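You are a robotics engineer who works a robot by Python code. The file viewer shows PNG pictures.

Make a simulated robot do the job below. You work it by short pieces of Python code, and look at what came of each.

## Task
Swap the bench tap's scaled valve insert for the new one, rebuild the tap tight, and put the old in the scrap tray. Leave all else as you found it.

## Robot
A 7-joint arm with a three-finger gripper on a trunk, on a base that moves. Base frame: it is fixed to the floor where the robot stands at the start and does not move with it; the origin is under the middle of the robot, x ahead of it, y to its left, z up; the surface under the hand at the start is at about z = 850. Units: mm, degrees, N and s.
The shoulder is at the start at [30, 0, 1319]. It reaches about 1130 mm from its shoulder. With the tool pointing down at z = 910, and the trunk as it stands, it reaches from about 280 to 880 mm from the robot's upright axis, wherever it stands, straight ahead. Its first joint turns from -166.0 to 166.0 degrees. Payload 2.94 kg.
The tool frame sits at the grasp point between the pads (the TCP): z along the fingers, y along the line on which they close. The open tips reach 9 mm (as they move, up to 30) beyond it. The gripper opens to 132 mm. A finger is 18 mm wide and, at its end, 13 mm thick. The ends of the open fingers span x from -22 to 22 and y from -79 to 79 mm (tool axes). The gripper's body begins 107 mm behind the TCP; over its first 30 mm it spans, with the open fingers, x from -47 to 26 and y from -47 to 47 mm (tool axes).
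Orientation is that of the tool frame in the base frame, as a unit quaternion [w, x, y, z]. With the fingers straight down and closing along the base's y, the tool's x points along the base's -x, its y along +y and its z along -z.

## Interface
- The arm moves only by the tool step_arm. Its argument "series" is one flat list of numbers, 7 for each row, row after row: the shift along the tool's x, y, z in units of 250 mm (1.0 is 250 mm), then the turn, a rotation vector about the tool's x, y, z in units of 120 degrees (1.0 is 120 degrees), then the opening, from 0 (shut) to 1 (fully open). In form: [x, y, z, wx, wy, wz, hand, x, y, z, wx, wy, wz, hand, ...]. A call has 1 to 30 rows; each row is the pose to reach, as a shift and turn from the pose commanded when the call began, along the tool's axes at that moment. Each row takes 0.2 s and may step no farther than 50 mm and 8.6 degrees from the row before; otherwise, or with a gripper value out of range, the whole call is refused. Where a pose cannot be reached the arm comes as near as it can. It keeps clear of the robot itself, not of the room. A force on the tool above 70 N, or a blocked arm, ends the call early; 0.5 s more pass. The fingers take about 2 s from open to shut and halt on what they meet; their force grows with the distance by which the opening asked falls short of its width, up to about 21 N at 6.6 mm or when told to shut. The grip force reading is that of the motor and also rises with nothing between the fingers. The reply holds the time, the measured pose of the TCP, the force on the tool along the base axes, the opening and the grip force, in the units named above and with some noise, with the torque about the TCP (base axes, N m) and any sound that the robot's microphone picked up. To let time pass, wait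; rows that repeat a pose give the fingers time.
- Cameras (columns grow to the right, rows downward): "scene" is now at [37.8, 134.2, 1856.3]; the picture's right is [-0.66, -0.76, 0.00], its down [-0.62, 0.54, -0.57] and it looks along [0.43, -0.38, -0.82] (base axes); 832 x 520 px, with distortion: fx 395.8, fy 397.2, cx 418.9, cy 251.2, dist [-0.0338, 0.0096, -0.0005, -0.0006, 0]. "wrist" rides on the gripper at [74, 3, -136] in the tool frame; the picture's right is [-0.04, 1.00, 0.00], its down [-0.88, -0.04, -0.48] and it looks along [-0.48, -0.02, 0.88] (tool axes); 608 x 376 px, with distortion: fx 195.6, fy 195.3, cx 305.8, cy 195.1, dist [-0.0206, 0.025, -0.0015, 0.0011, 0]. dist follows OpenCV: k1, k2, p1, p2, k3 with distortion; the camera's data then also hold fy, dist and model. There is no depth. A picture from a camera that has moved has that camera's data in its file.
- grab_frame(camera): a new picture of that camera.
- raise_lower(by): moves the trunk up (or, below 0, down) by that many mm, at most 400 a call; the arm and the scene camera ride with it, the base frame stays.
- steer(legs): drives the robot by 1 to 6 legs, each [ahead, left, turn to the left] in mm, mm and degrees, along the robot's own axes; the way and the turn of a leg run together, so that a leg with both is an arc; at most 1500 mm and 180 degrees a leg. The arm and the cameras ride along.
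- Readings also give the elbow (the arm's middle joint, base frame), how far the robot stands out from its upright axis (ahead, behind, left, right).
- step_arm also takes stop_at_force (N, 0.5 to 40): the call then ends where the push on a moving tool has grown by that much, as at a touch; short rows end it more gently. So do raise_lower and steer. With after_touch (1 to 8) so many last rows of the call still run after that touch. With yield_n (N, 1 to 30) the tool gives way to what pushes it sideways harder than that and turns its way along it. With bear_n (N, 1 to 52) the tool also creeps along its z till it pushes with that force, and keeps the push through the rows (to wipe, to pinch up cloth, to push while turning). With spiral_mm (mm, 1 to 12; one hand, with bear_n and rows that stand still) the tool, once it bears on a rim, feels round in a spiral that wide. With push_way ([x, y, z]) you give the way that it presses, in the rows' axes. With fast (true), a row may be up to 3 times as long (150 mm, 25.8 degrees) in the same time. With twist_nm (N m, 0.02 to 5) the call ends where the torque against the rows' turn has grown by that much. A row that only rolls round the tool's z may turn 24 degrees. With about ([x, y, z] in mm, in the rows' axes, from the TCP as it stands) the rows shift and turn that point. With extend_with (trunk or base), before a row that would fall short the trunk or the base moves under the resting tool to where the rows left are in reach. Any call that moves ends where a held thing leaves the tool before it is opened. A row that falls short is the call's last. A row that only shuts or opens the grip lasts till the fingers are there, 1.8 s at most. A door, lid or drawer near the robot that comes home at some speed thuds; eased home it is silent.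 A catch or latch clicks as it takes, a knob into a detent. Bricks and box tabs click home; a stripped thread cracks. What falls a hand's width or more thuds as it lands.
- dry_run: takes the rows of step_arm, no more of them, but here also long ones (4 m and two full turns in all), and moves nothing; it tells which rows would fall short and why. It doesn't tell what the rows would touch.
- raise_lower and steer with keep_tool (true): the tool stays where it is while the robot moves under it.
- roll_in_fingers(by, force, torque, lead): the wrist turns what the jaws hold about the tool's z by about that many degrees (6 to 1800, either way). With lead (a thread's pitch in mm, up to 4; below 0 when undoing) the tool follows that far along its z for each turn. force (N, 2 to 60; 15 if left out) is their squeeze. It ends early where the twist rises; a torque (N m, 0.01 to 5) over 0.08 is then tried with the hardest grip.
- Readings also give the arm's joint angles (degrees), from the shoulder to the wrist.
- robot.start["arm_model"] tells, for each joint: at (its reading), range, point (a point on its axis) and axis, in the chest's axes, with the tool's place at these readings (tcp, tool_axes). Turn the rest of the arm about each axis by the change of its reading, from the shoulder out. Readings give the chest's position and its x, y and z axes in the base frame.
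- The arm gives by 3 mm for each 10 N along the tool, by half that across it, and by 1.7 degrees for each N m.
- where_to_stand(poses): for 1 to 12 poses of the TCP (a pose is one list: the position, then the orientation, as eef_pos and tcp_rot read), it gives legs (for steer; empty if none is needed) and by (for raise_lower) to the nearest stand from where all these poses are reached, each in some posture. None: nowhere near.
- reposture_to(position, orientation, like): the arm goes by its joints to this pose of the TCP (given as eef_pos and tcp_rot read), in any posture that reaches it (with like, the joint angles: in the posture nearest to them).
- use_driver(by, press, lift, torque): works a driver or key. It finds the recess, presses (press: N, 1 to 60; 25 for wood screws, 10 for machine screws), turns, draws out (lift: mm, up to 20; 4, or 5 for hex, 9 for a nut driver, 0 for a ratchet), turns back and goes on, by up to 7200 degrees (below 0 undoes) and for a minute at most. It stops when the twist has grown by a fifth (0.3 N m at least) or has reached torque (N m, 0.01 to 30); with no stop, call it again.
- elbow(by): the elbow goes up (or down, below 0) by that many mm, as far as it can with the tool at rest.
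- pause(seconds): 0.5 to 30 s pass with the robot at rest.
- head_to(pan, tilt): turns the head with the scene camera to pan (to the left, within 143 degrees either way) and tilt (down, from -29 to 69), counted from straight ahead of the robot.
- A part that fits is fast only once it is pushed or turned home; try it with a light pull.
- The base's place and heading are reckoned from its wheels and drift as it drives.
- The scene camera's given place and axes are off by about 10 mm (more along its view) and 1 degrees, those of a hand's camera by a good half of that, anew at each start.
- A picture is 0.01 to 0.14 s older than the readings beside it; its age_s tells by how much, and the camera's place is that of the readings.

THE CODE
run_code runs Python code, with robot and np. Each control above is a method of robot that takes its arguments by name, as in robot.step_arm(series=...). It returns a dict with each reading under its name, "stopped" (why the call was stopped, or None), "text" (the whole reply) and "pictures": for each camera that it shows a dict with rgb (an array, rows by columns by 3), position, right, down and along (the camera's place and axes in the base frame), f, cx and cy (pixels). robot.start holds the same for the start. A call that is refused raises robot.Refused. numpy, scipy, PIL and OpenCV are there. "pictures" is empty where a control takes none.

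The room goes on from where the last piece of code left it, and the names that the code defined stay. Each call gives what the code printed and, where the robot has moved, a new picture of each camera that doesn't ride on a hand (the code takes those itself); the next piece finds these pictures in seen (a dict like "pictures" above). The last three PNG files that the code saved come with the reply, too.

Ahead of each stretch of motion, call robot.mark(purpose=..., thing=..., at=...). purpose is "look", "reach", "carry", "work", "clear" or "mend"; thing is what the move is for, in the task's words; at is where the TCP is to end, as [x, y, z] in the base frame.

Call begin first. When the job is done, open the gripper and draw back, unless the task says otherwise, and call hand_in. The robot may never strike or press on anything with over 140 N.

Request:
begin()

```text
The code runs in /workdir/runs/start0.
time_s: 0.0
eef_pos: [437.6, -308.0, 1113.4]
tcp_rot: [-0.001, 0.0, 1.0, 0.0]
force: [0.7, -0.7, 0.2]
torque: [-0.01, -0.02, 0.03]
opening: 131.9
finger_force: 0.0
joint angles: [37.3, 11.5, 27.9, 102.6, 0.1, 37.8, -37.4]
elbow: [204.5, -132.8, 1682.3]
trunk travel left (down, up): [-382.0, 158.0]
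robot x, y, heading: [0.5, -0.1, 0.1]
stands out: [503.0, 270.0, 270.0, 397.0]
chest position: [3.2, -1.5, 1317.0]
chest axes: [[1.0, 0.0, -0.0036], [0.0, 1.0, 0.0014], [0.0036, -0.0014, 1.0]]
head pan, tilt: [-41.0, 54.8]
at 0 s; pictures: scene
```

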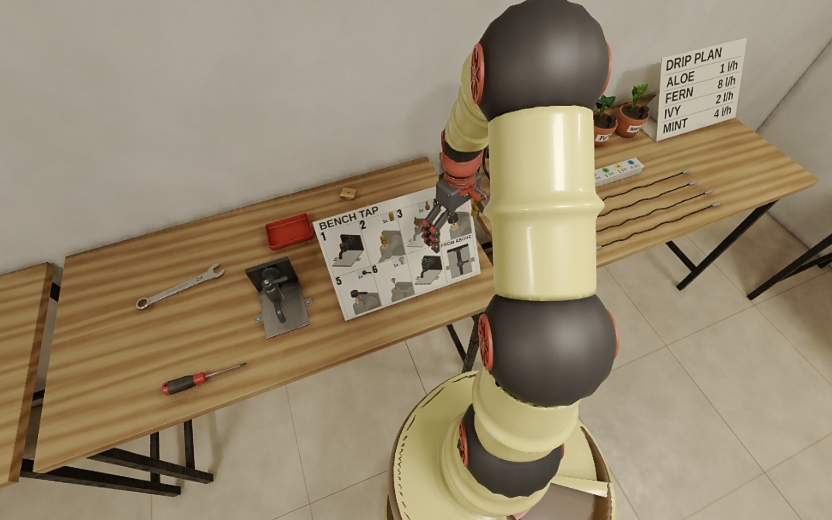

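```python
from PIL import Image
import numpy as np, cv2
print(robot.start.keys())
print(robot.start['arm_model'])
for k,v in robot.start['pictures'].items():
    print(k,{a:b for a,b in v.items() if a!='rgb'})
s=robot.grab_frame(camera='scene')
print(s.keys())
w=robot.grab_frame(camera='wrist')
print(w['text'])
P=w['pictures']['wrist']
print({a:b for a,b in P.items() if a!='rgb'})
Image.fromarray(P['rgb']).resize((1216,752),Image.LANCZOS).save('w.png')
S=s['pictures']['scene']
Image.fromarray(S['rgb'][170:340,300:500]).resize((1400,1190),Image.LANCZOS).save('s1.png')
Image.fromarray(S['rgb'][180:410,120:370]).resize((1250,1150),Image.LANCZOS).save('s2.png')
```

```text
dict_keys(['stopped', 'text', 'time_s', 'eef_pos', 'tcp_rot', 'force', 'torque', 'opening', 'finger_force', 'joint angles', 'elbow', 'trunk travel left (down, up)', 'robot x, y, heading', 'stands out', 'chest position', 'chest axes', 'head pan, tilt', 'pictures', 'arm_model'])
{'at': [37.34, 11.52, 27.9, 102.62, 0.11, 37.82, -37.42], 'range': [[-164.0, 164.0], [-84.0, 118.0], [-26.0, 95.0], [2.0, 147.0], [-164.0, 164.0], [-115.0, 115.0], [-172.0, 172.0]], 'point': [[25.9, 1.6, -176.8], [25.3, 1.8, 1.2], [60.0, -24.9, 220.4], [197.9, -130.3, 367.4], [288.9, -199.6, 289.2], [426.9, -304.6, 68.6], [427.4, -304.7, -1.4]], 'axis': [[0.0036, -0.0014, -1.0], [0.6065, 0.7951, 0.0011], [0.6065, 0.7951, 0.0011], [0.6065, 0.7951, 0.0011], [0.4918, -0.3741, -0.7862], [0.6077, 0.7942, 0.0022], [0.0061, -0.0019, -1.0]], 'slides': [False, False, False, False, False, False, False], 'tcp': [428.6, -305.1, -199.4], 'tool_axes': [[-1.0, 0.0, -0.0061], [0.0, 1.0, -0.0019], [0.0061, -0.0019, -1.0]]}
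scene {'position': array([  37.8,  134.2, 1856.3]), 'right': array([-0.6558, -0.755 ,  0.0013]), 'down': array([-0.6187,  0.5365, -0.5739]), 'along': array([ 0.4326, -0.3771, -0.8189]), 'f': 395.8, 'cx': 418.9, 'cy': 251.2, 'fy': 397.2, 'dist': array([-0.0338,  0.0096, -0.0005, -0.0006,  0.    ]), 'model': 'radial', 'age_s': 0.035}
wrist {'position': array([ 362.6, -304. , 1250.5]), 'right': array([4.420e-02, 9.991e-01, 5.000e-04]), 'down': array([ 0.8792, -0.0391,  0.4748]), 'along': array([ 0.4744, -0.0206, -0.8801]), 'f': 195.6, 'cx': 305.8, 'cy': 195.1, 'fy': 195.3, 'dist': array([-0.0206,  0.025 , -0.0015,  0.0011,  0.    ]), 'model': 'radial', 'age_s': 0.026}
dict_keys(['stopped', 'text', 'taken', 'pictures'])
taken
{'position': array([ 362.6, -304. , 1250.5]), 'right': array([4.420e-02, 9.991e-01, 5.000e-04]), 'down': array([ 0.8792, -0.0391,  0.4748]), 'along': array([ 0.4744, -0.0206, -0.8801]), 'f': 195.6, 'cx': 305.8, 'cy': 195.1, 'fy': 195.3, 'dist': array([-0.0206,  0.025 , -0.0015,  0.0011,  0.    ]), 'model': 'radial', 'age_s': 0.026}
at 0 s; pictures: w.png, s1.png, s2.png
```

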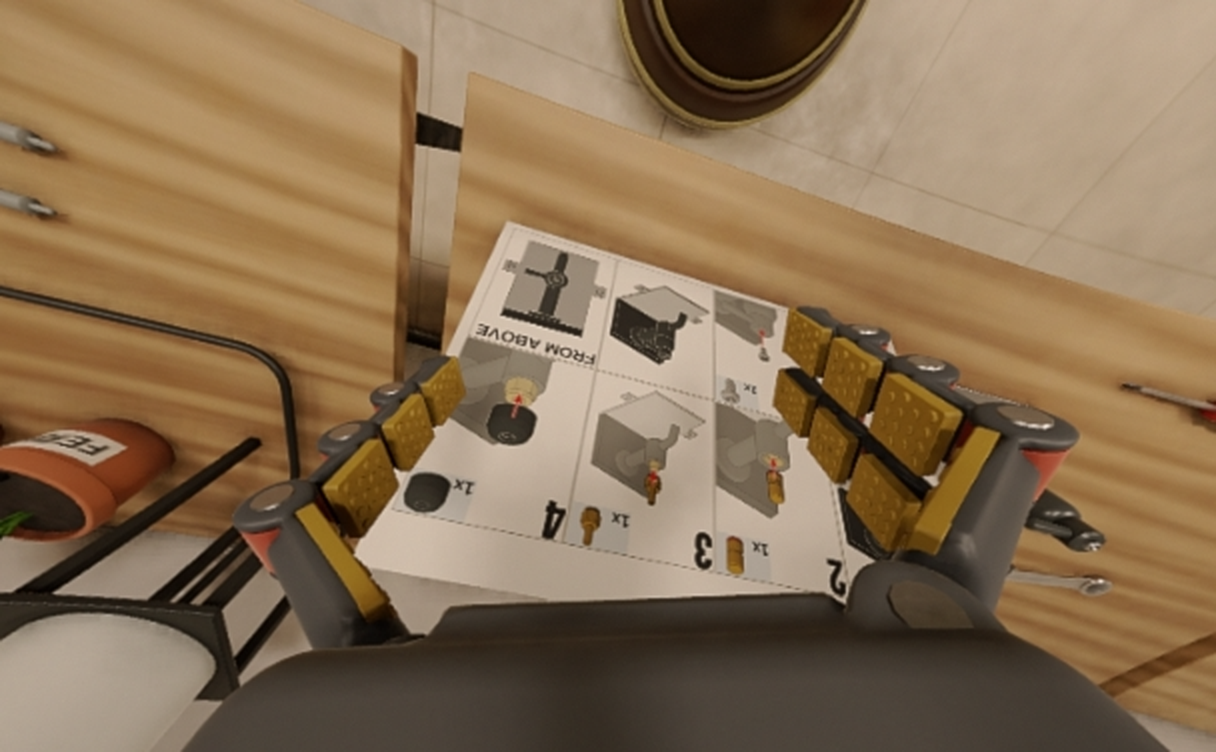

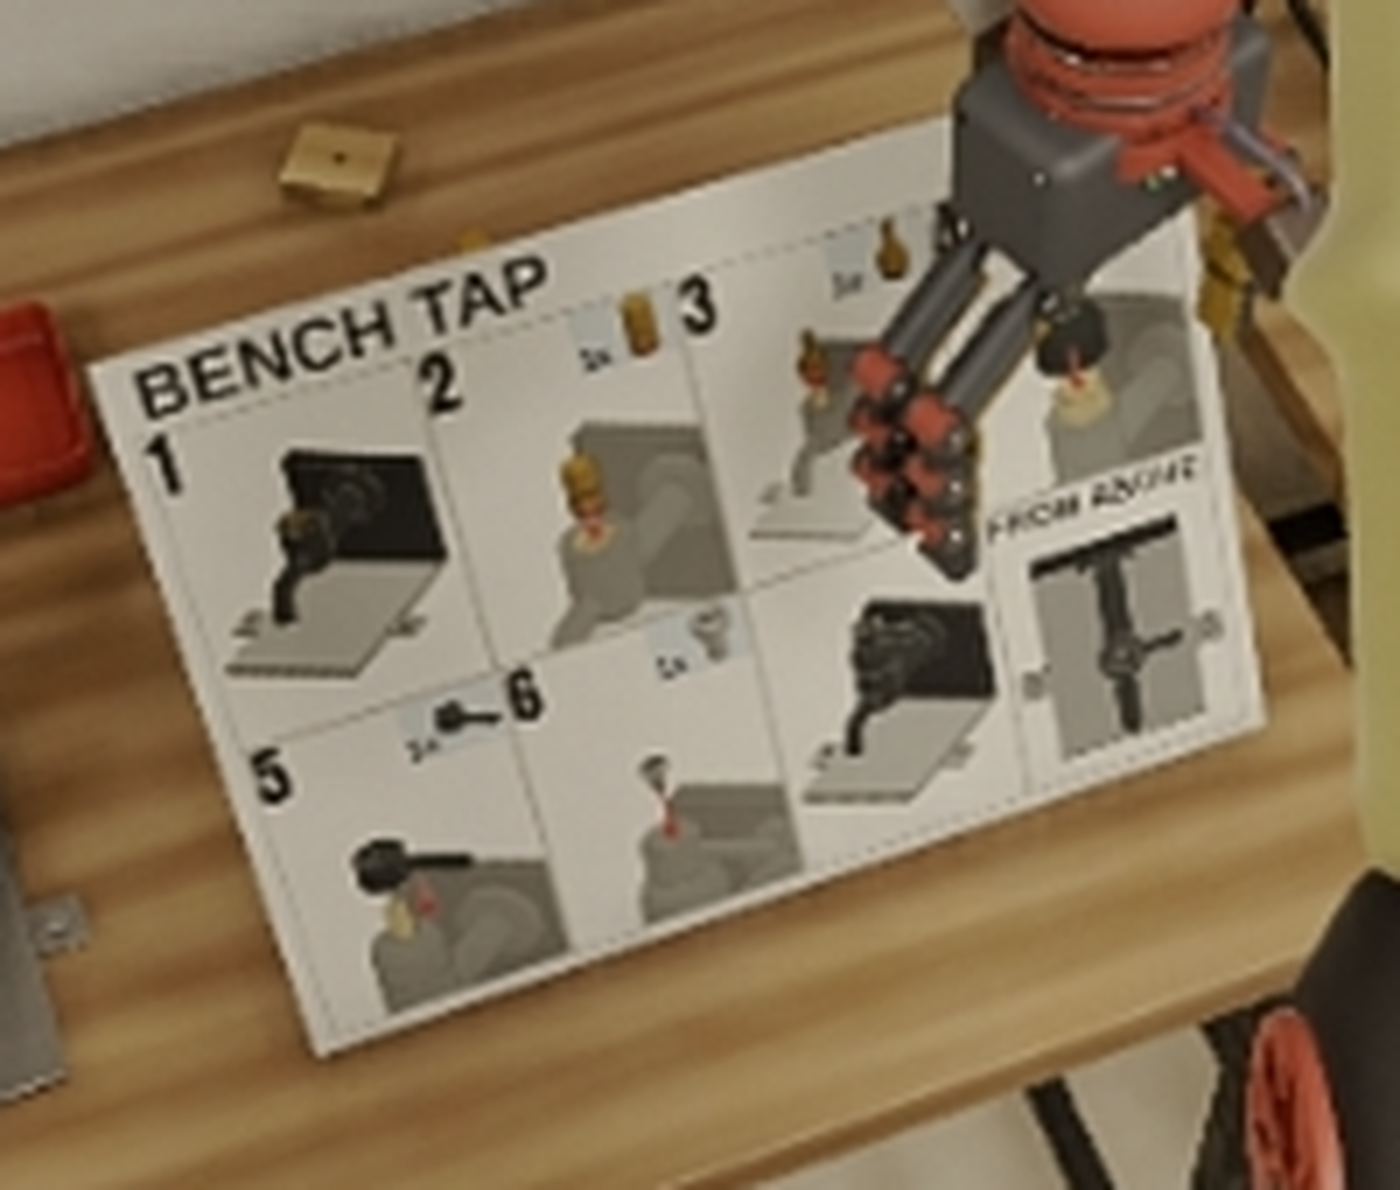

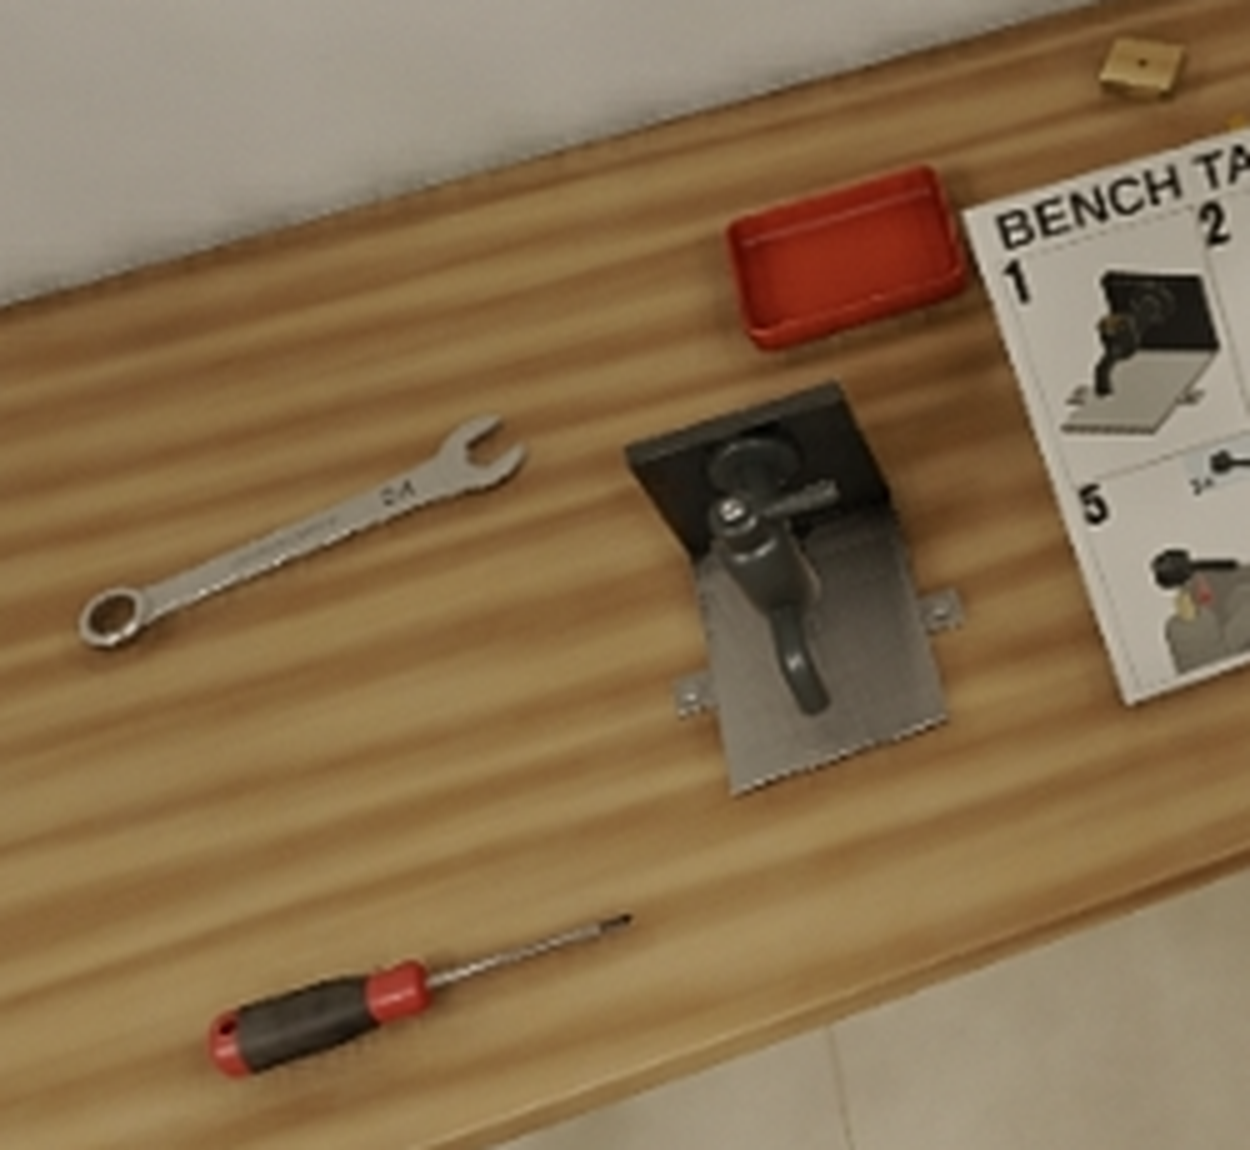

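```python
from scipy.spatial.transform import Rotation as Rot
np.set_printoptions(precision=2,suppress=True,linewidth=160)
def K(P): return np.array([[P['f'],0,P['cx']],[0,P['fy'],P['cy']],[0,0,1.]])
def Rc(P):
    M=np.array([P['right'],P['down'],P['along']],float).T
    U,_,V=np.linalg.svd(M); return U@V
def ray(P,u,v):
    p=cv2.undistortPointsIter(np.array([[[u,v]]],float),K(P),np.array(P['dist'],float),None,None,(3,100,1e-9))[0,0]
    d=Rc(P)@np.array([p[0],p[1],1.]); return d/np.linalg.norm(d)
def onz(P,u,v,z):
    d=ray(P,u,v); o=np.array(P['position'],float); return o+d*(z-o[2])/d[2]
def proj(P,X):
    X=np.atleast_2d(np.array(X,float)); c=(X-P['position'])@Rc(P)
    p,_=cv2.projectPoints(c,np.zeros(3),np.zeros(3),K(P),np.array(P['dist'],float)); return p[:,0].squeeze()
def tri(obs):
    A=np.zeros((3,3));b=np.zeros(3)
    for P,u,v in obs:
        d=ray(P,u,v);M=np.eye(3)-np.outer(d,d);A+=M;b+=M@P['position']
    X=np.linalg.solve(A,b); return X,[np.round(proj(P,X)-[u,v],2) for P,u,v in obs]
def shot(cam,n=6):
    L=[robot.grab_frame(camera=cam)['pictures'][cam] for _ in range(n)]
    P=dict(L[-1]); P['rgb']=np.mean([l['rgb'].astype(float) for l in L],0)
    for k in ['position','right','down','along']: P[k]=np.mean([l[k] for l in L],0)
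    return P
def crop(P,u0,v0,u1,v1,name,sc=None,gam=1.0,grid=True,pts=None):
    im=P['rgb'][v0:v1,u0:u1].astype(float)
    if sc is None: sc=max(1,int(min(1400/(u1-u0),1100/(v1-v0))))
    im=255*(np.clip(im,0,255)/255)**gam
    im=cv2.resize(im,None,fx=sc,fy=sc,interpolation=cv2.INTER_CUBIC).clip(0,255).astype(np.uint8).copy()
    if grid:
        st=5 if sc>=14 else 10 if sc>=5 else 20 if sc>=3 else 50
        for u in range(-(-u0//st)*st,u1,st):
            x=int((u-u0+.5)*sc); cv2.line(im,(x,0),(x,8),(0,255,255),1); cv2.putText(im,str(u),(x-12,20),0,.4,(0,255,255),1)
        for v in range(-(-v0//st)*st,v1,st):
            y=int((v-v0+.5)*sc); cv2.line(im,(0,y),(8,y),(0,255,255),1); cv2.putText(im,str(v),(10,y+4),0,.4,(0,255,255),1)
    if pts is not None:
        for p in np.atleast_2d(pts):
            cv2.circle(im,(int((p[0]-u0+.5)*sc),int((p[1]-v0+.5)*sc)),2,(0,255,0),-1)
    Image.fromarray(im).save(name)
    print(name,'origin',u0,v0,'scale',sc)
S0=shot('scene',10); W0=shot('wrist',10)
for n,(u,v,z) in dict(tap_plate_fl=(267,338.5,855),tap_plate_fr=(309,323.5,855),screw=(266.3,282,1000),ring=(142,303.5,855),jaw=(217,270.5,855),sd_butt=(162,389,863),sd_tip=(246,363.5,855),tray=(289,232,855),block=(348,192.5,865),card_bl=(345.5,321,850),card_br=(480.5,273,850),tab1=(35,472,850),tab2=(67,257,850),tab3=(428,157,850),tab4=(470,315,850)).items():
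    print(n,onz(S0,u,v,z))
crop(W0,170,100,430,310,'w.png',gam=.8)
crop(S0,235,250,325,345,'s1.png',gam=.7)
crop(S0,330,175,400,220,'s2.png')
```

```text
tap_plate_fl [618.5  169.09 855.  ]
tap_plate_fr [581.96  59.65 855.  ]
screw [ 670.29   91.66 1000.  ]
ring [947.94 391.34 855.  ]
jaw [910.93 178.15 855.  ]
sd_butt [666.05 434.97 863.  ]
sd_tip [592.71 244.53 855.  ]
tray [896.02 -61.37 855.  ]
block [ 904.26 -299.34  865.  ]
card_bl [524.92 -21.48 850.  ]
card_br [ 388.59 -416.48  850.  ]
tab1 [679.1  731.73 850.  ]
tab2 [1273.57  517.6   850.  ]
tab3 [ 869.94 -635.34  850.  ]
tab4 [ 311.93 -294.84  850.  ]
w.png origin 170 100 scale 5
s1.png origin 235 250 scale 11
s2.png origin 330 175 scale 20
at 0 s; pictures: w.png, s1.png, s2.png
```

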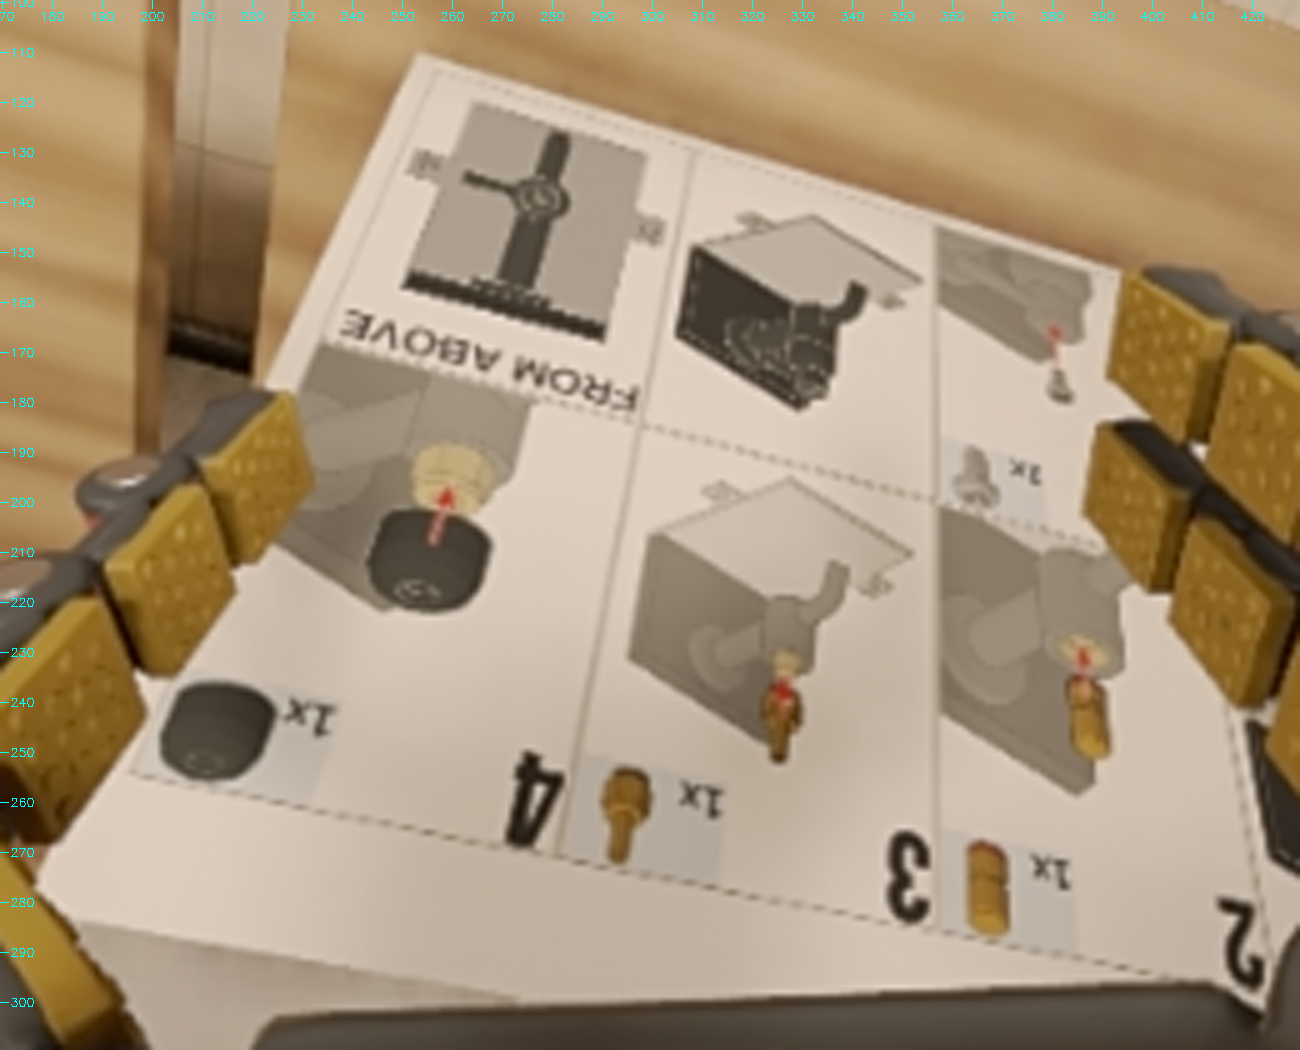

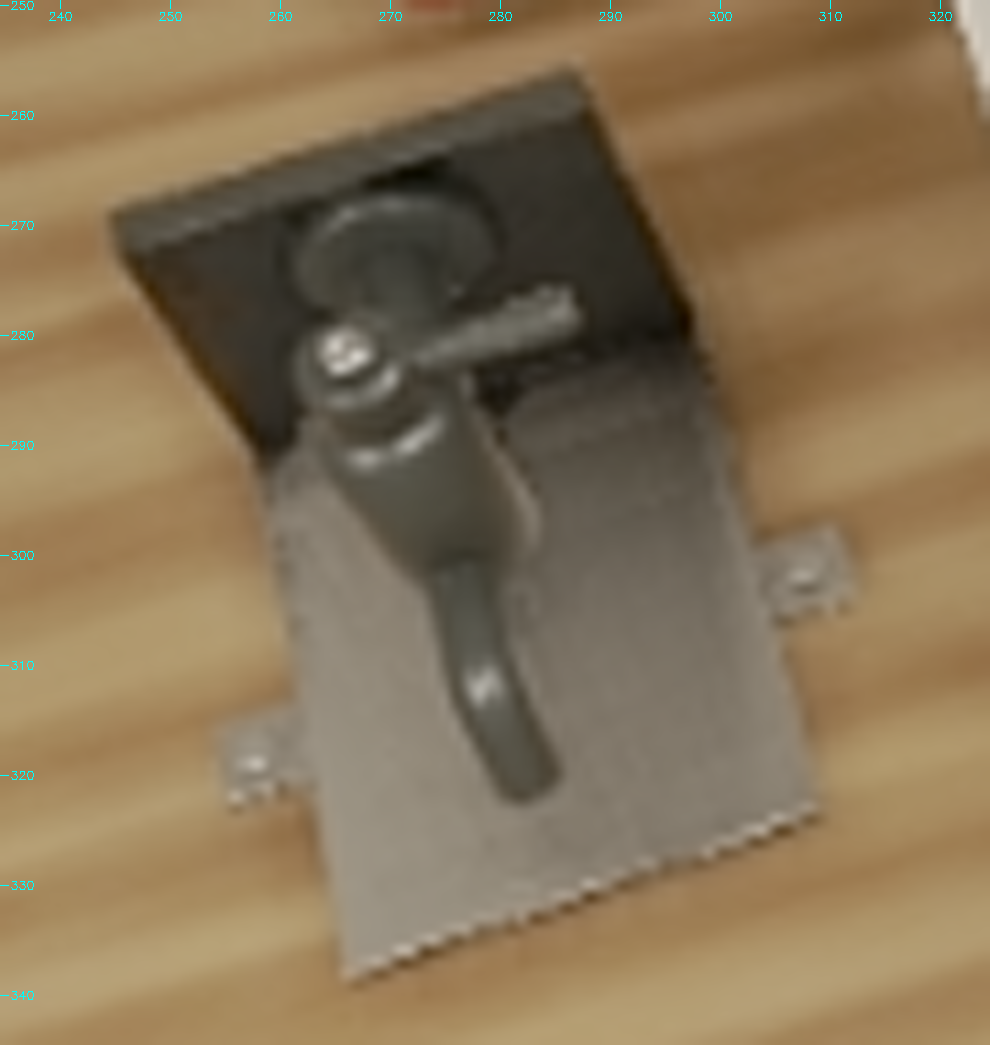

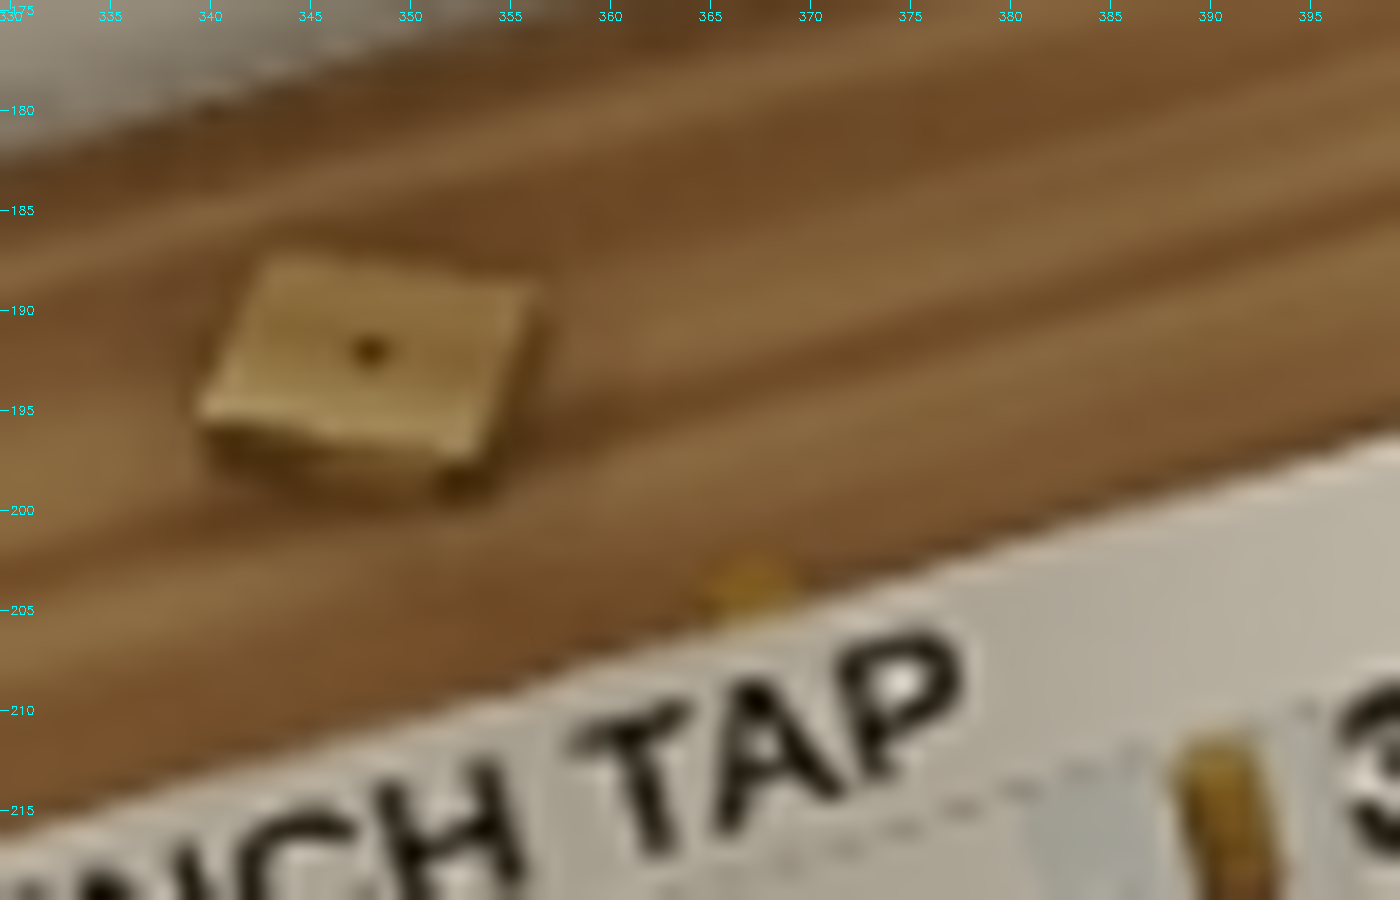

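```python
from scipy.optimize import least_squares, brentq
print(tri([(S0,480.5,273),(W0,253.5,110)]))
bl=onz(S0,345.5,321,852)
for z in range(950,1130,20):
    p=onz(S0,312.7,222.5,z); br=onz(S0,480.5,273,852)
    print(z,p,np.linalg.norm(p-bl).round(1),((p-bl)@(br-bl)/np.linalg.norm(br-bl)).round(1))
crop(S0,150,350,260,405,'s1.png')
crop(S0,125,255,235,320,'s2.png')
crop(W0,380,140,560,310,'w.png',gam=.7)
AM=robot.start['arm_model']
def fk(q,chest=None):
    R=np.eye(3);t=np.zeros(3);pts=[]
    for i in range(7):
        p=np.array(AM['point'][i]);a=np.array(AM['axis'][i]);a=a/np.linalg.norm(a)
        pts.append(R@p+t)
        Ri=Rot.from_rotvec(a*np.radians(q[i]-AM['at'][i])).as_matrix()
        t=t+R@(p-Ri@p);R=R@Ri
    return R@np.array(AM['tcp'])+t, R@np.array(AM['tool_axes']).T, np.array(pts)
print(fk(robot.start['joint angles']))
```

```text
(array([ 386.59, -403.74,  866.14]), [array([-1.81, -0.05]), array([-2.4 , -2.18])])
950 [ 799.55 -114.    950.  ] 306.9 -2.2
970 [ 782.74 -108.52  970.  ] 297.5 -1.9
990 [ 765.93 -103.04  990.  ] 290.3 -1.5
1010 [ 749.12  -97.57 1010.  ] 285.5 -1.2
1030 [ 732.31  -92.09 1030.  ] 283.1 -0.9
1050 [ 715.5   -86.61 1050.  ] 283.2 -0.6
1070 [ 698.69  -81.13 1070.  ] 285.8 -0.3
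1090 [ 681.88  -75.66 1090.  ] 290.8 -0.0
1110 [ 665.07  -70.18 1110.  ] 298.1 0.3
s1.png origin 150 350 scale 12
s2.png origin 125 255 scale 12
w.png origin 380 140 scale 6
(array([ 429.08, -305.06, -199.12]), array([[-1.  , -0.  ,  0.01],
       [-0.  ,  1.  , -0.  ],
       [-0.01, -0.  , -1.  ]]), array([[  25.9 ,    1.6 , -176.8 ],
       [  25.3 ,    1.8 ,    1.2 ],
       [  59.96,  -24.83,  220.42],
       [ 197.89, -130.1 ,  367.48],
       [ 288.98, -199.37,  289.36],
       [ 427.18, -304.37,   68.88],
       [ 427.73, -304.52,   -1.12]]))
at 0 s; pictures: s1.png, s2.png, w.png
```

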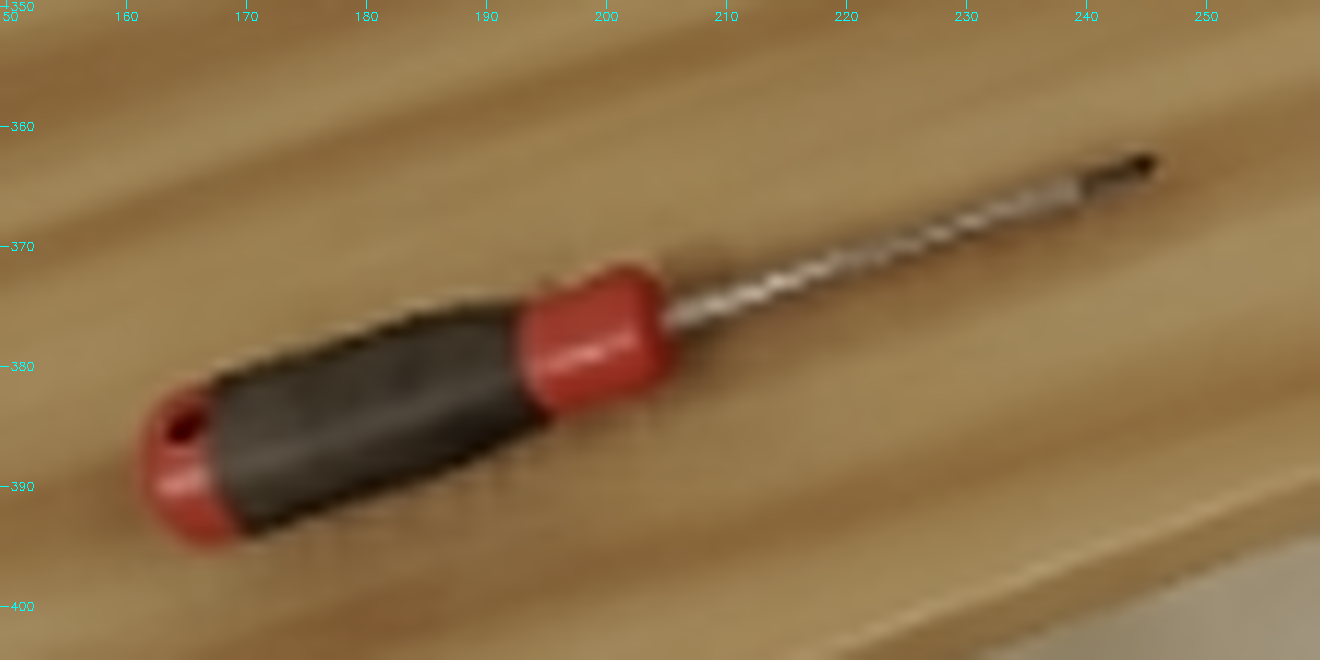

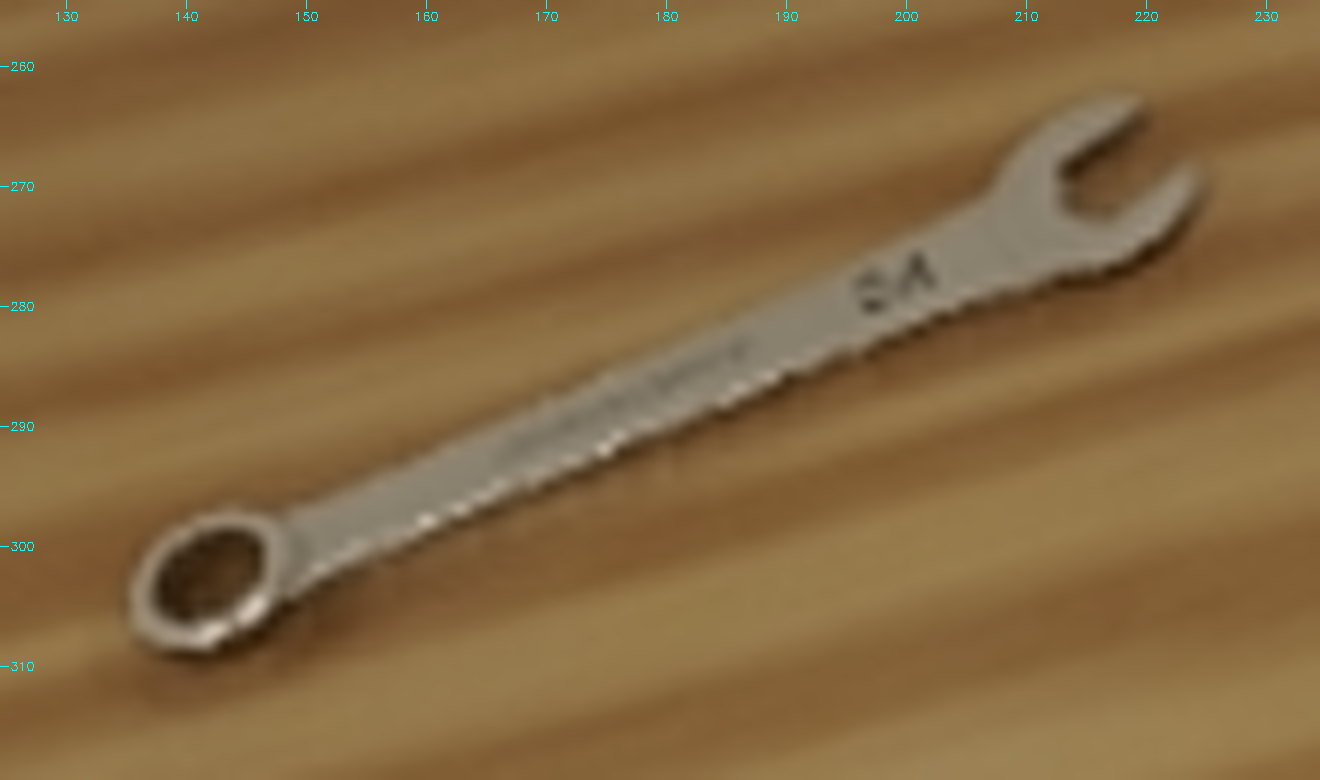

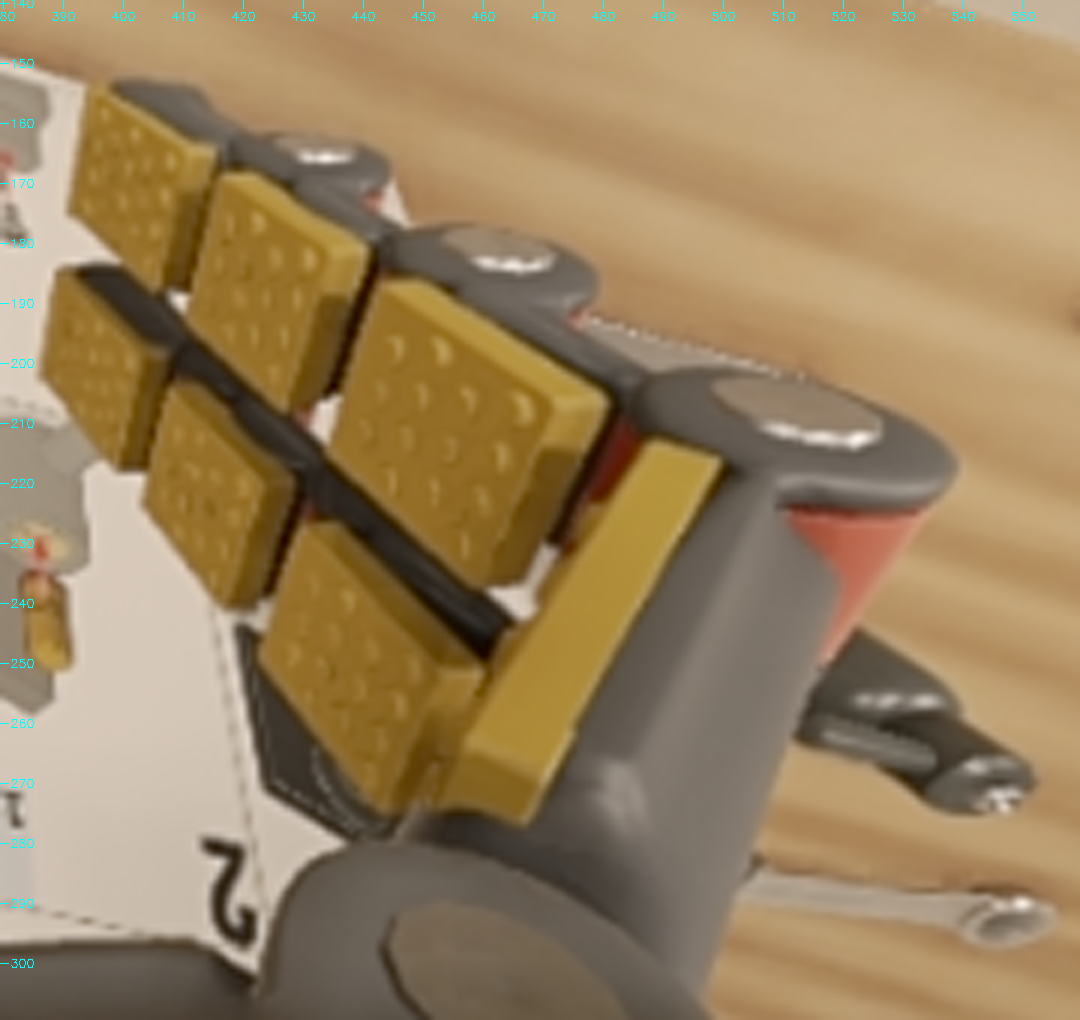

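```python
print('screw',tri([(S0,266.0,281.7),(W0,546,272.5)]))
print('ring',tri([(S0,141.8,302.3),(W0,547.5,293)]))
print('sd tip',tri([(S0,246,362.8),(W0,561,192.5)]))
def plane(P,p1,p2):
    n=np.cross(ray(P,*p1),ray(P,*p2));n/=np.linalg.norm(n);return n,n@P['position']
n,d=plane(S0,(312.7,222.5),(399,196.2))
for uv in [(186,283.5),(230,291.5),(270,299)]:
    r=ray(W0,*uv);o=W0['position'];print(o+r*(d-n@o)/(n@r))
for nme,uv,z in [('butt',(161.3,389.5),866),('hf',(205,376.3),866),('tip',(246,362.8),866),('w1',(177,377.8),866),('w2',(181,390.8),866),('w3',(169,380.8),866),('w4',(172,393.8),866)]:
    print(nme,onz(S0,*uv,z))
crop(W0,150,230,330,320,'w.png')
```

```text
screw (array([ 661.79,   92.64, 1011.6 ]), [array([0.14, 0.37]), array([0.01, 0.6 ])])
ring (array([941.41, 389.21, 861.49]), [array([0.44, 1.26]), array([0.05, 1.34])])
sd tip (array([592.13, 243.13, 859.92]), [array([-0.08, -0.13]), array([-0.01, -0.18])])
[ 540.05 -440.96 1111.68]
[ 554.11 -396.1  1112.61]
[ 567.14 -353.29 1113.93]
butt [664.08 435.87 866.  ]
hf [624.23 338.23 866.  ]
tip [588.3  242.46 866.  ]
w1 [666.93 394.28 866.  ]
w2 [628.9  399.35 866.  ]
w3 [672.75 412.78 866.  ]
w4 [636.37 419.4  866.  ]
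w.png origin 150 230 scale 7
at 0 s; pictures: w.png
```

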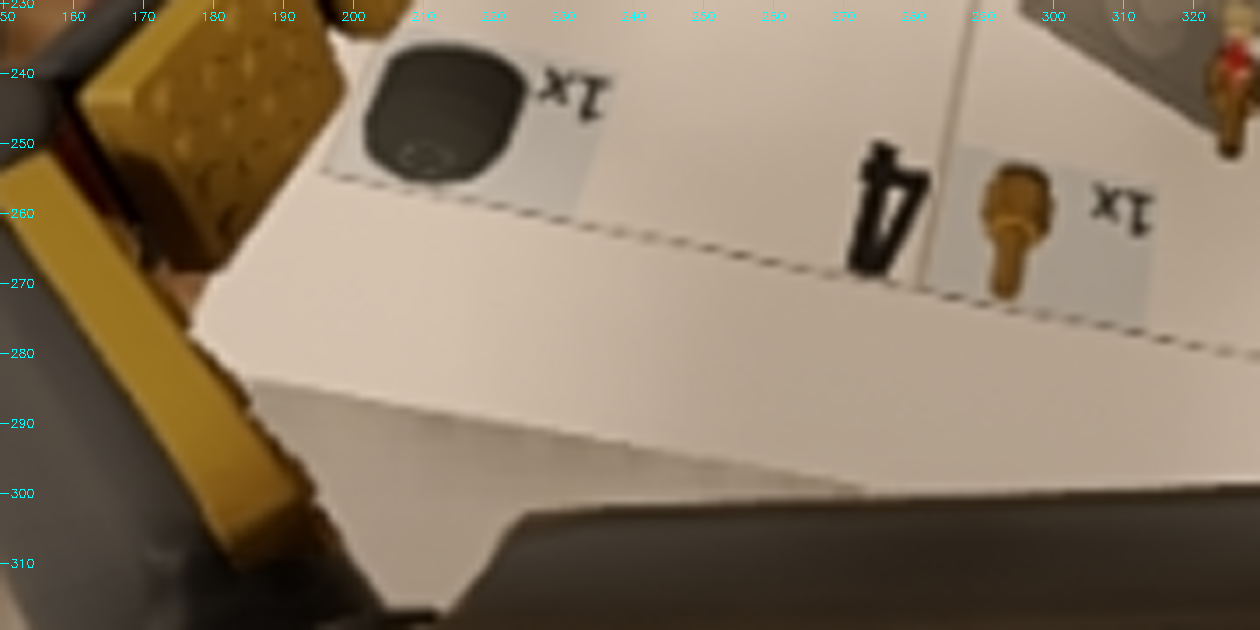

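```python
from scipy.spatial.transform import Slerp, RotationSpline
from scipy.interpolate import PchipInterpolator, CubicSpline
A=np.array([.942,-.337,0]);A/=np.linalg.norm(A);Z=np.array([0,0,1.]);B=np.cross(Z,A)
def T(a,b,z): return a*A+b*B+z*Z
def ab(p): p=np.array(p);return np.array([p@A,p@B,p[2]])
def q2R(q): return Rot.from_quat([q[1],q[2],q[3],q[0]]).as_matrix()
def R2q(R): x,y,z,w=Rot.from_matrix(R).as_quat();return [w,x,y,z]
def rot(ax,deg): ax=np.array(ax,float);return Rot.from_rotvec(ax/np.linalg.norm(ax)*np.radians(deg)).as_matrix()
def Rdown(yaw=0):
    # yaw 0: tool x (camera side) towards the robot (-A); yaw about the vertical
    return rot(Z,yaw)@np.array([-A,B,-Z]).T
def yaw_of(R): return np.degrees(np.arctan2(-R[:,1]@A,R[:,1]@B))
ST={}
LOG=[]
def upd(r,show=True):
    ST['r']=r;ST['p']=np.array(r['eef_pos'],float);ST['R']=q2R(r['tcp_rot']);ST['q']=np.array(r['joint angles'],float)
    LOG.append({k:v for k,v in r.items() if k!='pictures'})
    if show:
        std={'time_s','eef_pos','tcp_rot','force','torque','opening','finger_force','joint angles','elbow','trunk travel left (down, up)','robot x, y, heading','stands out','chest position','chest axes','head pan, tilt','pictures','text','stopped','arm_model'}
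        print('t',r['time_s'],'abz',ab(ST['p']),'yaw %.1f'%yaw_of(ST['R']),'zax',ab(ST['R'][:,2]*57.3),'F',ab(r['force']),'M',ab(r['torque']),'open',r['opening'],'ff',r['finger_force'],'q',ST['q'].round(0),'stop',r['stopped'],{k:v for k,v in r.items() if k not in std})
    return r
upd(robot.start); ST['g']=131.9; ST['cp']=ST['p'].copy();ST['cR']=ST['R'].copy()
def sync(): ST['cp']=ST['p'].copy();ST['cR']=ST['R'].copy()
def rows_of(poses):
    p0,R0=ST['cp'],ST['cR'];out=[]
    for p,R,g in poses:
        out+=list(R0.T@(p-p0)/250)+list(np.degrees(Rot.from_matrix(R0.T@R).as_rotvec())/120)+[float(np.clip(g/132,0,1))]
    return [float(x) for x in out]
def plan(wps,v=42,w=7.5,ease=True,nmin=1):
    # wps: (p,R,g) ; smooth path from the commanded pose through them
    W=[(ST['cp'],ST['cR'],ST['g'])]
    for p,R,g in wps: W.append((W[-1][0] if p is None else np.array(p,float),W[-1][1] if R is None else R,W[-1][2] if g is None else g))
    d=[max(np.linalg.norm(b[0]-a[0])/v,np.degrees(Rot.from_matrix(a[1].T@b[1]).magnitude())/w,1e-3) for a,b in zip(W,W[1:])]
    s=np.r_[0,np.cumsum(d)]
    fp=PchipInterpolator(s,np.array([ab(x[0]) for x in W]));fr=Slerp(s,Rot.from_matrix([x[1] for x in W]))
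    ss=np.linspace(0,s[-1],600);pp=fp(ss);rr=fr(ss)
    c=np.r_[0,np.cumsum(np.maximum(np.maximum(np.linalg.norm(np.diff(pp,axis=0),axis=1)/v,np.degrees((rr[:-1].inv()*rr[1:]).magnitude())/w),1e-9))]
    n=max(nmin,int(np.ceil(c[-1]+(1.6 if ease and c[-1]>1.5 else 0))))
    wt=np.ones(n)
    if ease and n>=4: wt[0]=.5;wt[-1]=.3;wt[-2]=.7
    u=np.cumsum(wt)/wt.sum()*c[-1];sk=np.clip(np.interp(u,c,ss),0,s[-1])
    return [(T(*fp(x)),fr(x).as_matrix(),float(np.interp(x,s,[k[2] for k in W]))) for x in sk]
def run(poses,show=True,**kw):
    r=None
    for i in range(0,len(poses),30):
        ch=poses[i:i+30]
        r=upd(robot.step_arm(series=rows_of(ch),**kw),show)
        ST['g']=ch[-1][2]
        if r['stopped'] or any(k in kw for k in ('bear_n','yield_n')):
            sync()
            if r['stopped']: break
        else: ST['cp'],ST['cR']=ch[-1][0].copy(),ch[-1][1].copy()
    return r
def go(*wps,v=42,w=7.5,ease=True,nmin=1,hold=0,show=True,**kw):
    ps=plan(wps,v,w,ease,nmin);return run(ps+[ps[-1]]*hold,show,**kw)
def dry(*wps,**kw):
    ps=plan(wps,**kw)
    if len(ps)>30: ps=[ps[int(round(i))] for i in np.linspace(0,len(ps)-1,30)]
    print(len(ps),robot.dry_run(series=rows_of(ps))['text'])
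def mark(purpose,thing,at): robot.mark(purpose=purpose,thing=thing,at=[float(x) for x in at])
print(ab([661.8,92.6,1011.6]),ab([664,436,866]),ab([588,242.5,866]),ab([665,-70,1112]))
L=[robot.grab_frame(camera='wrist')['pictures']['wrist'] for i in range(6)]
print(np.array([l['position'] for l in L]),np.array([l['along'] for l in L])*100)
dry((T(490,30,1135),Rdown(0),None))
```

```text
t 0.0 abz [ 515.77 -142.6  1113.4 ] yaw 19.7 zax [ -0.11  -0.04 -57.3 ] F [ 0.89 -0.42  0.2 ] M [-0.   -0.02  0.03] open 131.9 ff 0.0 q [ 37.  12.  28. 103.   0.  38. -37.] stop None {}
[ 591.93  310.11 1011.6 ] [478.33 634.18 866.  ] [471.95 426.39 866.  ] [ 649.72  158.09 1112.  ]
[[ 362.6 -304.  1250.5]
 [ 362.6 -304.  1250.5]
 [ 362.6 -304.  1250.5]
 [ 362.6 -304.  1250.5]
 [ 362.6 -304.  1250.5]
 [ 362.6 -304.  1250.5]] [[ 47.44  -2.06 -88.01]
 [ 47.44  -2.06 -88.01]
 [ 47.44  -2.06 -88.01]
 [ 47.44  -2.06 -88.01]
 [ 47.44  -2.06 -88.01]
 [ 47.44  -2.06 -88.01]]
6 every row is in reach
at 0 s; pictures: scene
```

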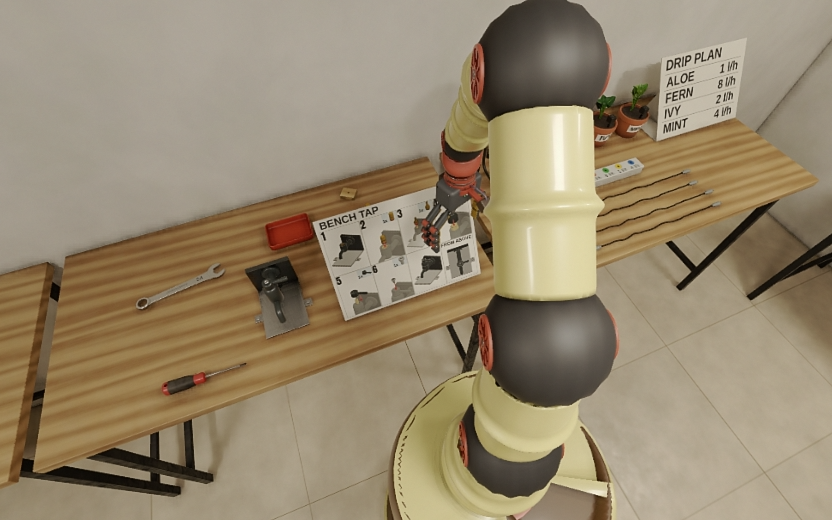

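```python
LO=np.array(AM['range'])[:,0];HI=np.array(AM['range'])[:,1]
def ik(p,R,chest,q0,Rch=np.eye(3)):
    pl=Rch.T@(p-chest);Rl=Rch.T@R
    def f(q):
        t,Rr,_=fk(q);return np.r_[t-pl,Rot.from_matrix(Rl.T@Rr).as_rotvec()*200,(q-q0)*0.002]
    s=least_squares(f,np.clip(q0,LO+1e-3,HI-1e-3),bounds=(LO,HI),max_nfev=60)
    return s.x,np.linalg.norm(s.fun[:6])
def Ruse(phi,al,camdown=True):
    e=rot(Z,phi)@A;a=np.radians(al)
    z=np.sin(a)*e-np.cos(a)*Z;x=np.cos(a)*e+np.sin(a)*Z
    if camdown:x=-x
    return np.array([x,np.cross(z,x),z]).T
def Rpick(al,camdown=True):
    a=np.radians(al);z=-Z*np.sin(a)-B*np.cos(a);x=-B*np.sin(a)+Z*np.cos(a)
    if not camdown:x=-x
    return np.array([x,np.cross(z,x),z]).T
for st in [(100,250)]:
    ch=np.array([3.2,-1.5,1317])+T(*st,0)
    for nme,p,R in [('tap',T(592,310,1030),Rdown(0)),('block',T(952,23,890),Rdown(0)),('wrench',T(780,582,880),Rdown(90)),('sd',T(477,585,880),Rpick(62)),('sd up',T(477,585,880),Rpick(62,False))]:
        q,e=ik(p,R,ch,ST['q']);print(st,nme,q.round(0),round(e,1))
    for cd in (True,False):
        q=ik(T(592,310,1030),Rdown(0),ch,ST['q'])[0];q[4]=60;q[6]=0
        for phi in list(range(-90,-181,-30))+list(range(-150,181,30)):
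            R=Ruse(phi,62,cd);q,e=ik(T(592,310,1155),R,ch,q);print(cd,phi,q.round(0),round(e,1),ab(fk(q)[2][3]+ch).round(0))
```

```text
(100, 250) tap [ 14.  15.  34. 106.   0.  26.   6.] 0.0
(100, 250) block [ 36. 101. -11.  16.  -0.  73. -16.] 4.6
(100, 250) wrench [ -7.  61.  17.  60.   0.  42. -64.] 0.0
(100, 250) sd [-33.  45.  32.  82. -23.  46. -18.] 0.0
(100, 250) sd up [-33.  51.  19.  91. 156. -44. -17.] 0.0
True -90 [-12.  38.   6. 109. 130. -78. -24.] 0.0 [ 399.  429. 1629.]
True -120 [ -4.  50.  -5.  98. 148. -92. -21.] 0.0 [ 456.  404. 1589.]
True -150 [   5.   66.  -26.   97.  164. -103.  -11.] 7.8 [ 494.  356. 1554.]
True -180 [   9.   69.  -26.   94.  164. -108.    0.] 93.1 [ 509.  332. 1537.]
True -150 [   5.   66.  -26.   97.  164. -103.  -11.] 7.8 [ 494.  356. 1554.]
True -120 [ -4.  60. -25. 108. 148. -93. -21.] 0.0 [ 454.  404. 1587.]
True -90 [-12.  52. -22. 124. 130. -78. -23.] 0.0 [ 401.  430. 1630.]
True -60 [-17.  44. -21. 141. 104. -65. -17.] 0.0 [ 353.  428. 1668.]
True -30 [-13.  27.   4. 147.  64. -61.  -3.] 0.0 [ 334.  395. 1691.]
True 0 [  7.   2.  37. 140.  13. -60.  -0.] 0.0 [ 300.  298. 1692.]
True 30 [ 34. -17.  60. 121. -52. -52.  14.] 0.0 [ 240.  230. 1667.]
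True 60 [ 44.  21.  18. 129. -91. -61.  14.] 0.0 [ 357.  157. 1676.]
True 90 [  42.   39.   -2.  121. -120.  -72.   22.] 0.0 [ 411.  145. 1647.]
True 120 [  35.   48.   -6.  105. -141.  -87.   23.] 0.0 [ 462.  171. 1606.]
True 150 [  26.   58.  -13.   95. -158.  -99.   16.] 0.0 [ 500.  222. 1569.]
True 180 [  19.   30.   56.   40. -164. -115.    7.] 53.2 [ 463.  261. 1487.]
False -90 [-12.  27.  27.  96. -50.  80. -26.] 0.0 [ 385.  420. 1617.]
False -120 [ -4.  53. -10. 101. -32.  92. -21.] 0.0 [ 456.  405. 1590.]
False -150 [  6.  59. -12.  91. -14. 103. -11.] 0.0 [ 497.  353. 1558.]
False -180 [ 16.  57.  -6.  85.   4. 106.   3.] 0.0 [ 513.  288. 1549.]
False -150 [  6.  56.  -6.  88. -14. 103. -11.] 0.0 [ 497.  353. 1557.]
False -120 [ -4.  49.  -3.  98. -32.  92. -21.] 0.0 [ 456.  404. 1589.]
False -90 [-12.  41.   1. 112. -50.  78. -23.] 0.0 [ 401.  430. 1630.]
False -60 [-17.  28.  11. 125. -76.  65. -18.] 0.0 [ 348.  424. 1665.]
False -30 [ -13.   17.   19.  138. -114.   60.   -5.] 0.0 [ 320.  386. 1688.]
False 0 [   7.  -31.   70.  121. -164.   43.   -6.] 0.0 [ 183.  273. 1656.]
False 30 [   9.  -69.   95.  110. -164.   11.  -25.] 76.3 [  52.  246. 1580.]
False 60 [  44.  -34.   95.   81. -104.  -65. -136.] 0.0 [ 208.  223. 1576.]
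False 90 [  42.  -10.   86.   60. -124.  -83. -140.] 0.0 [ 300.  190. 1552.]
False 120 [  35.   11.   73.   49. -141.  -99. -148.] 0.0 [ 385.  191. 1524.]
False 150 [  25.   25.   62.   40. -157. -111. -159.] 0.0 [ 443.  228. 1494.]
False 180 [  19.   30.   57.   40. -164. -115. -172.] 53.3 [ 463.  262. 1486.]
at 0 s; pictures: none, as the robot has not moved
```

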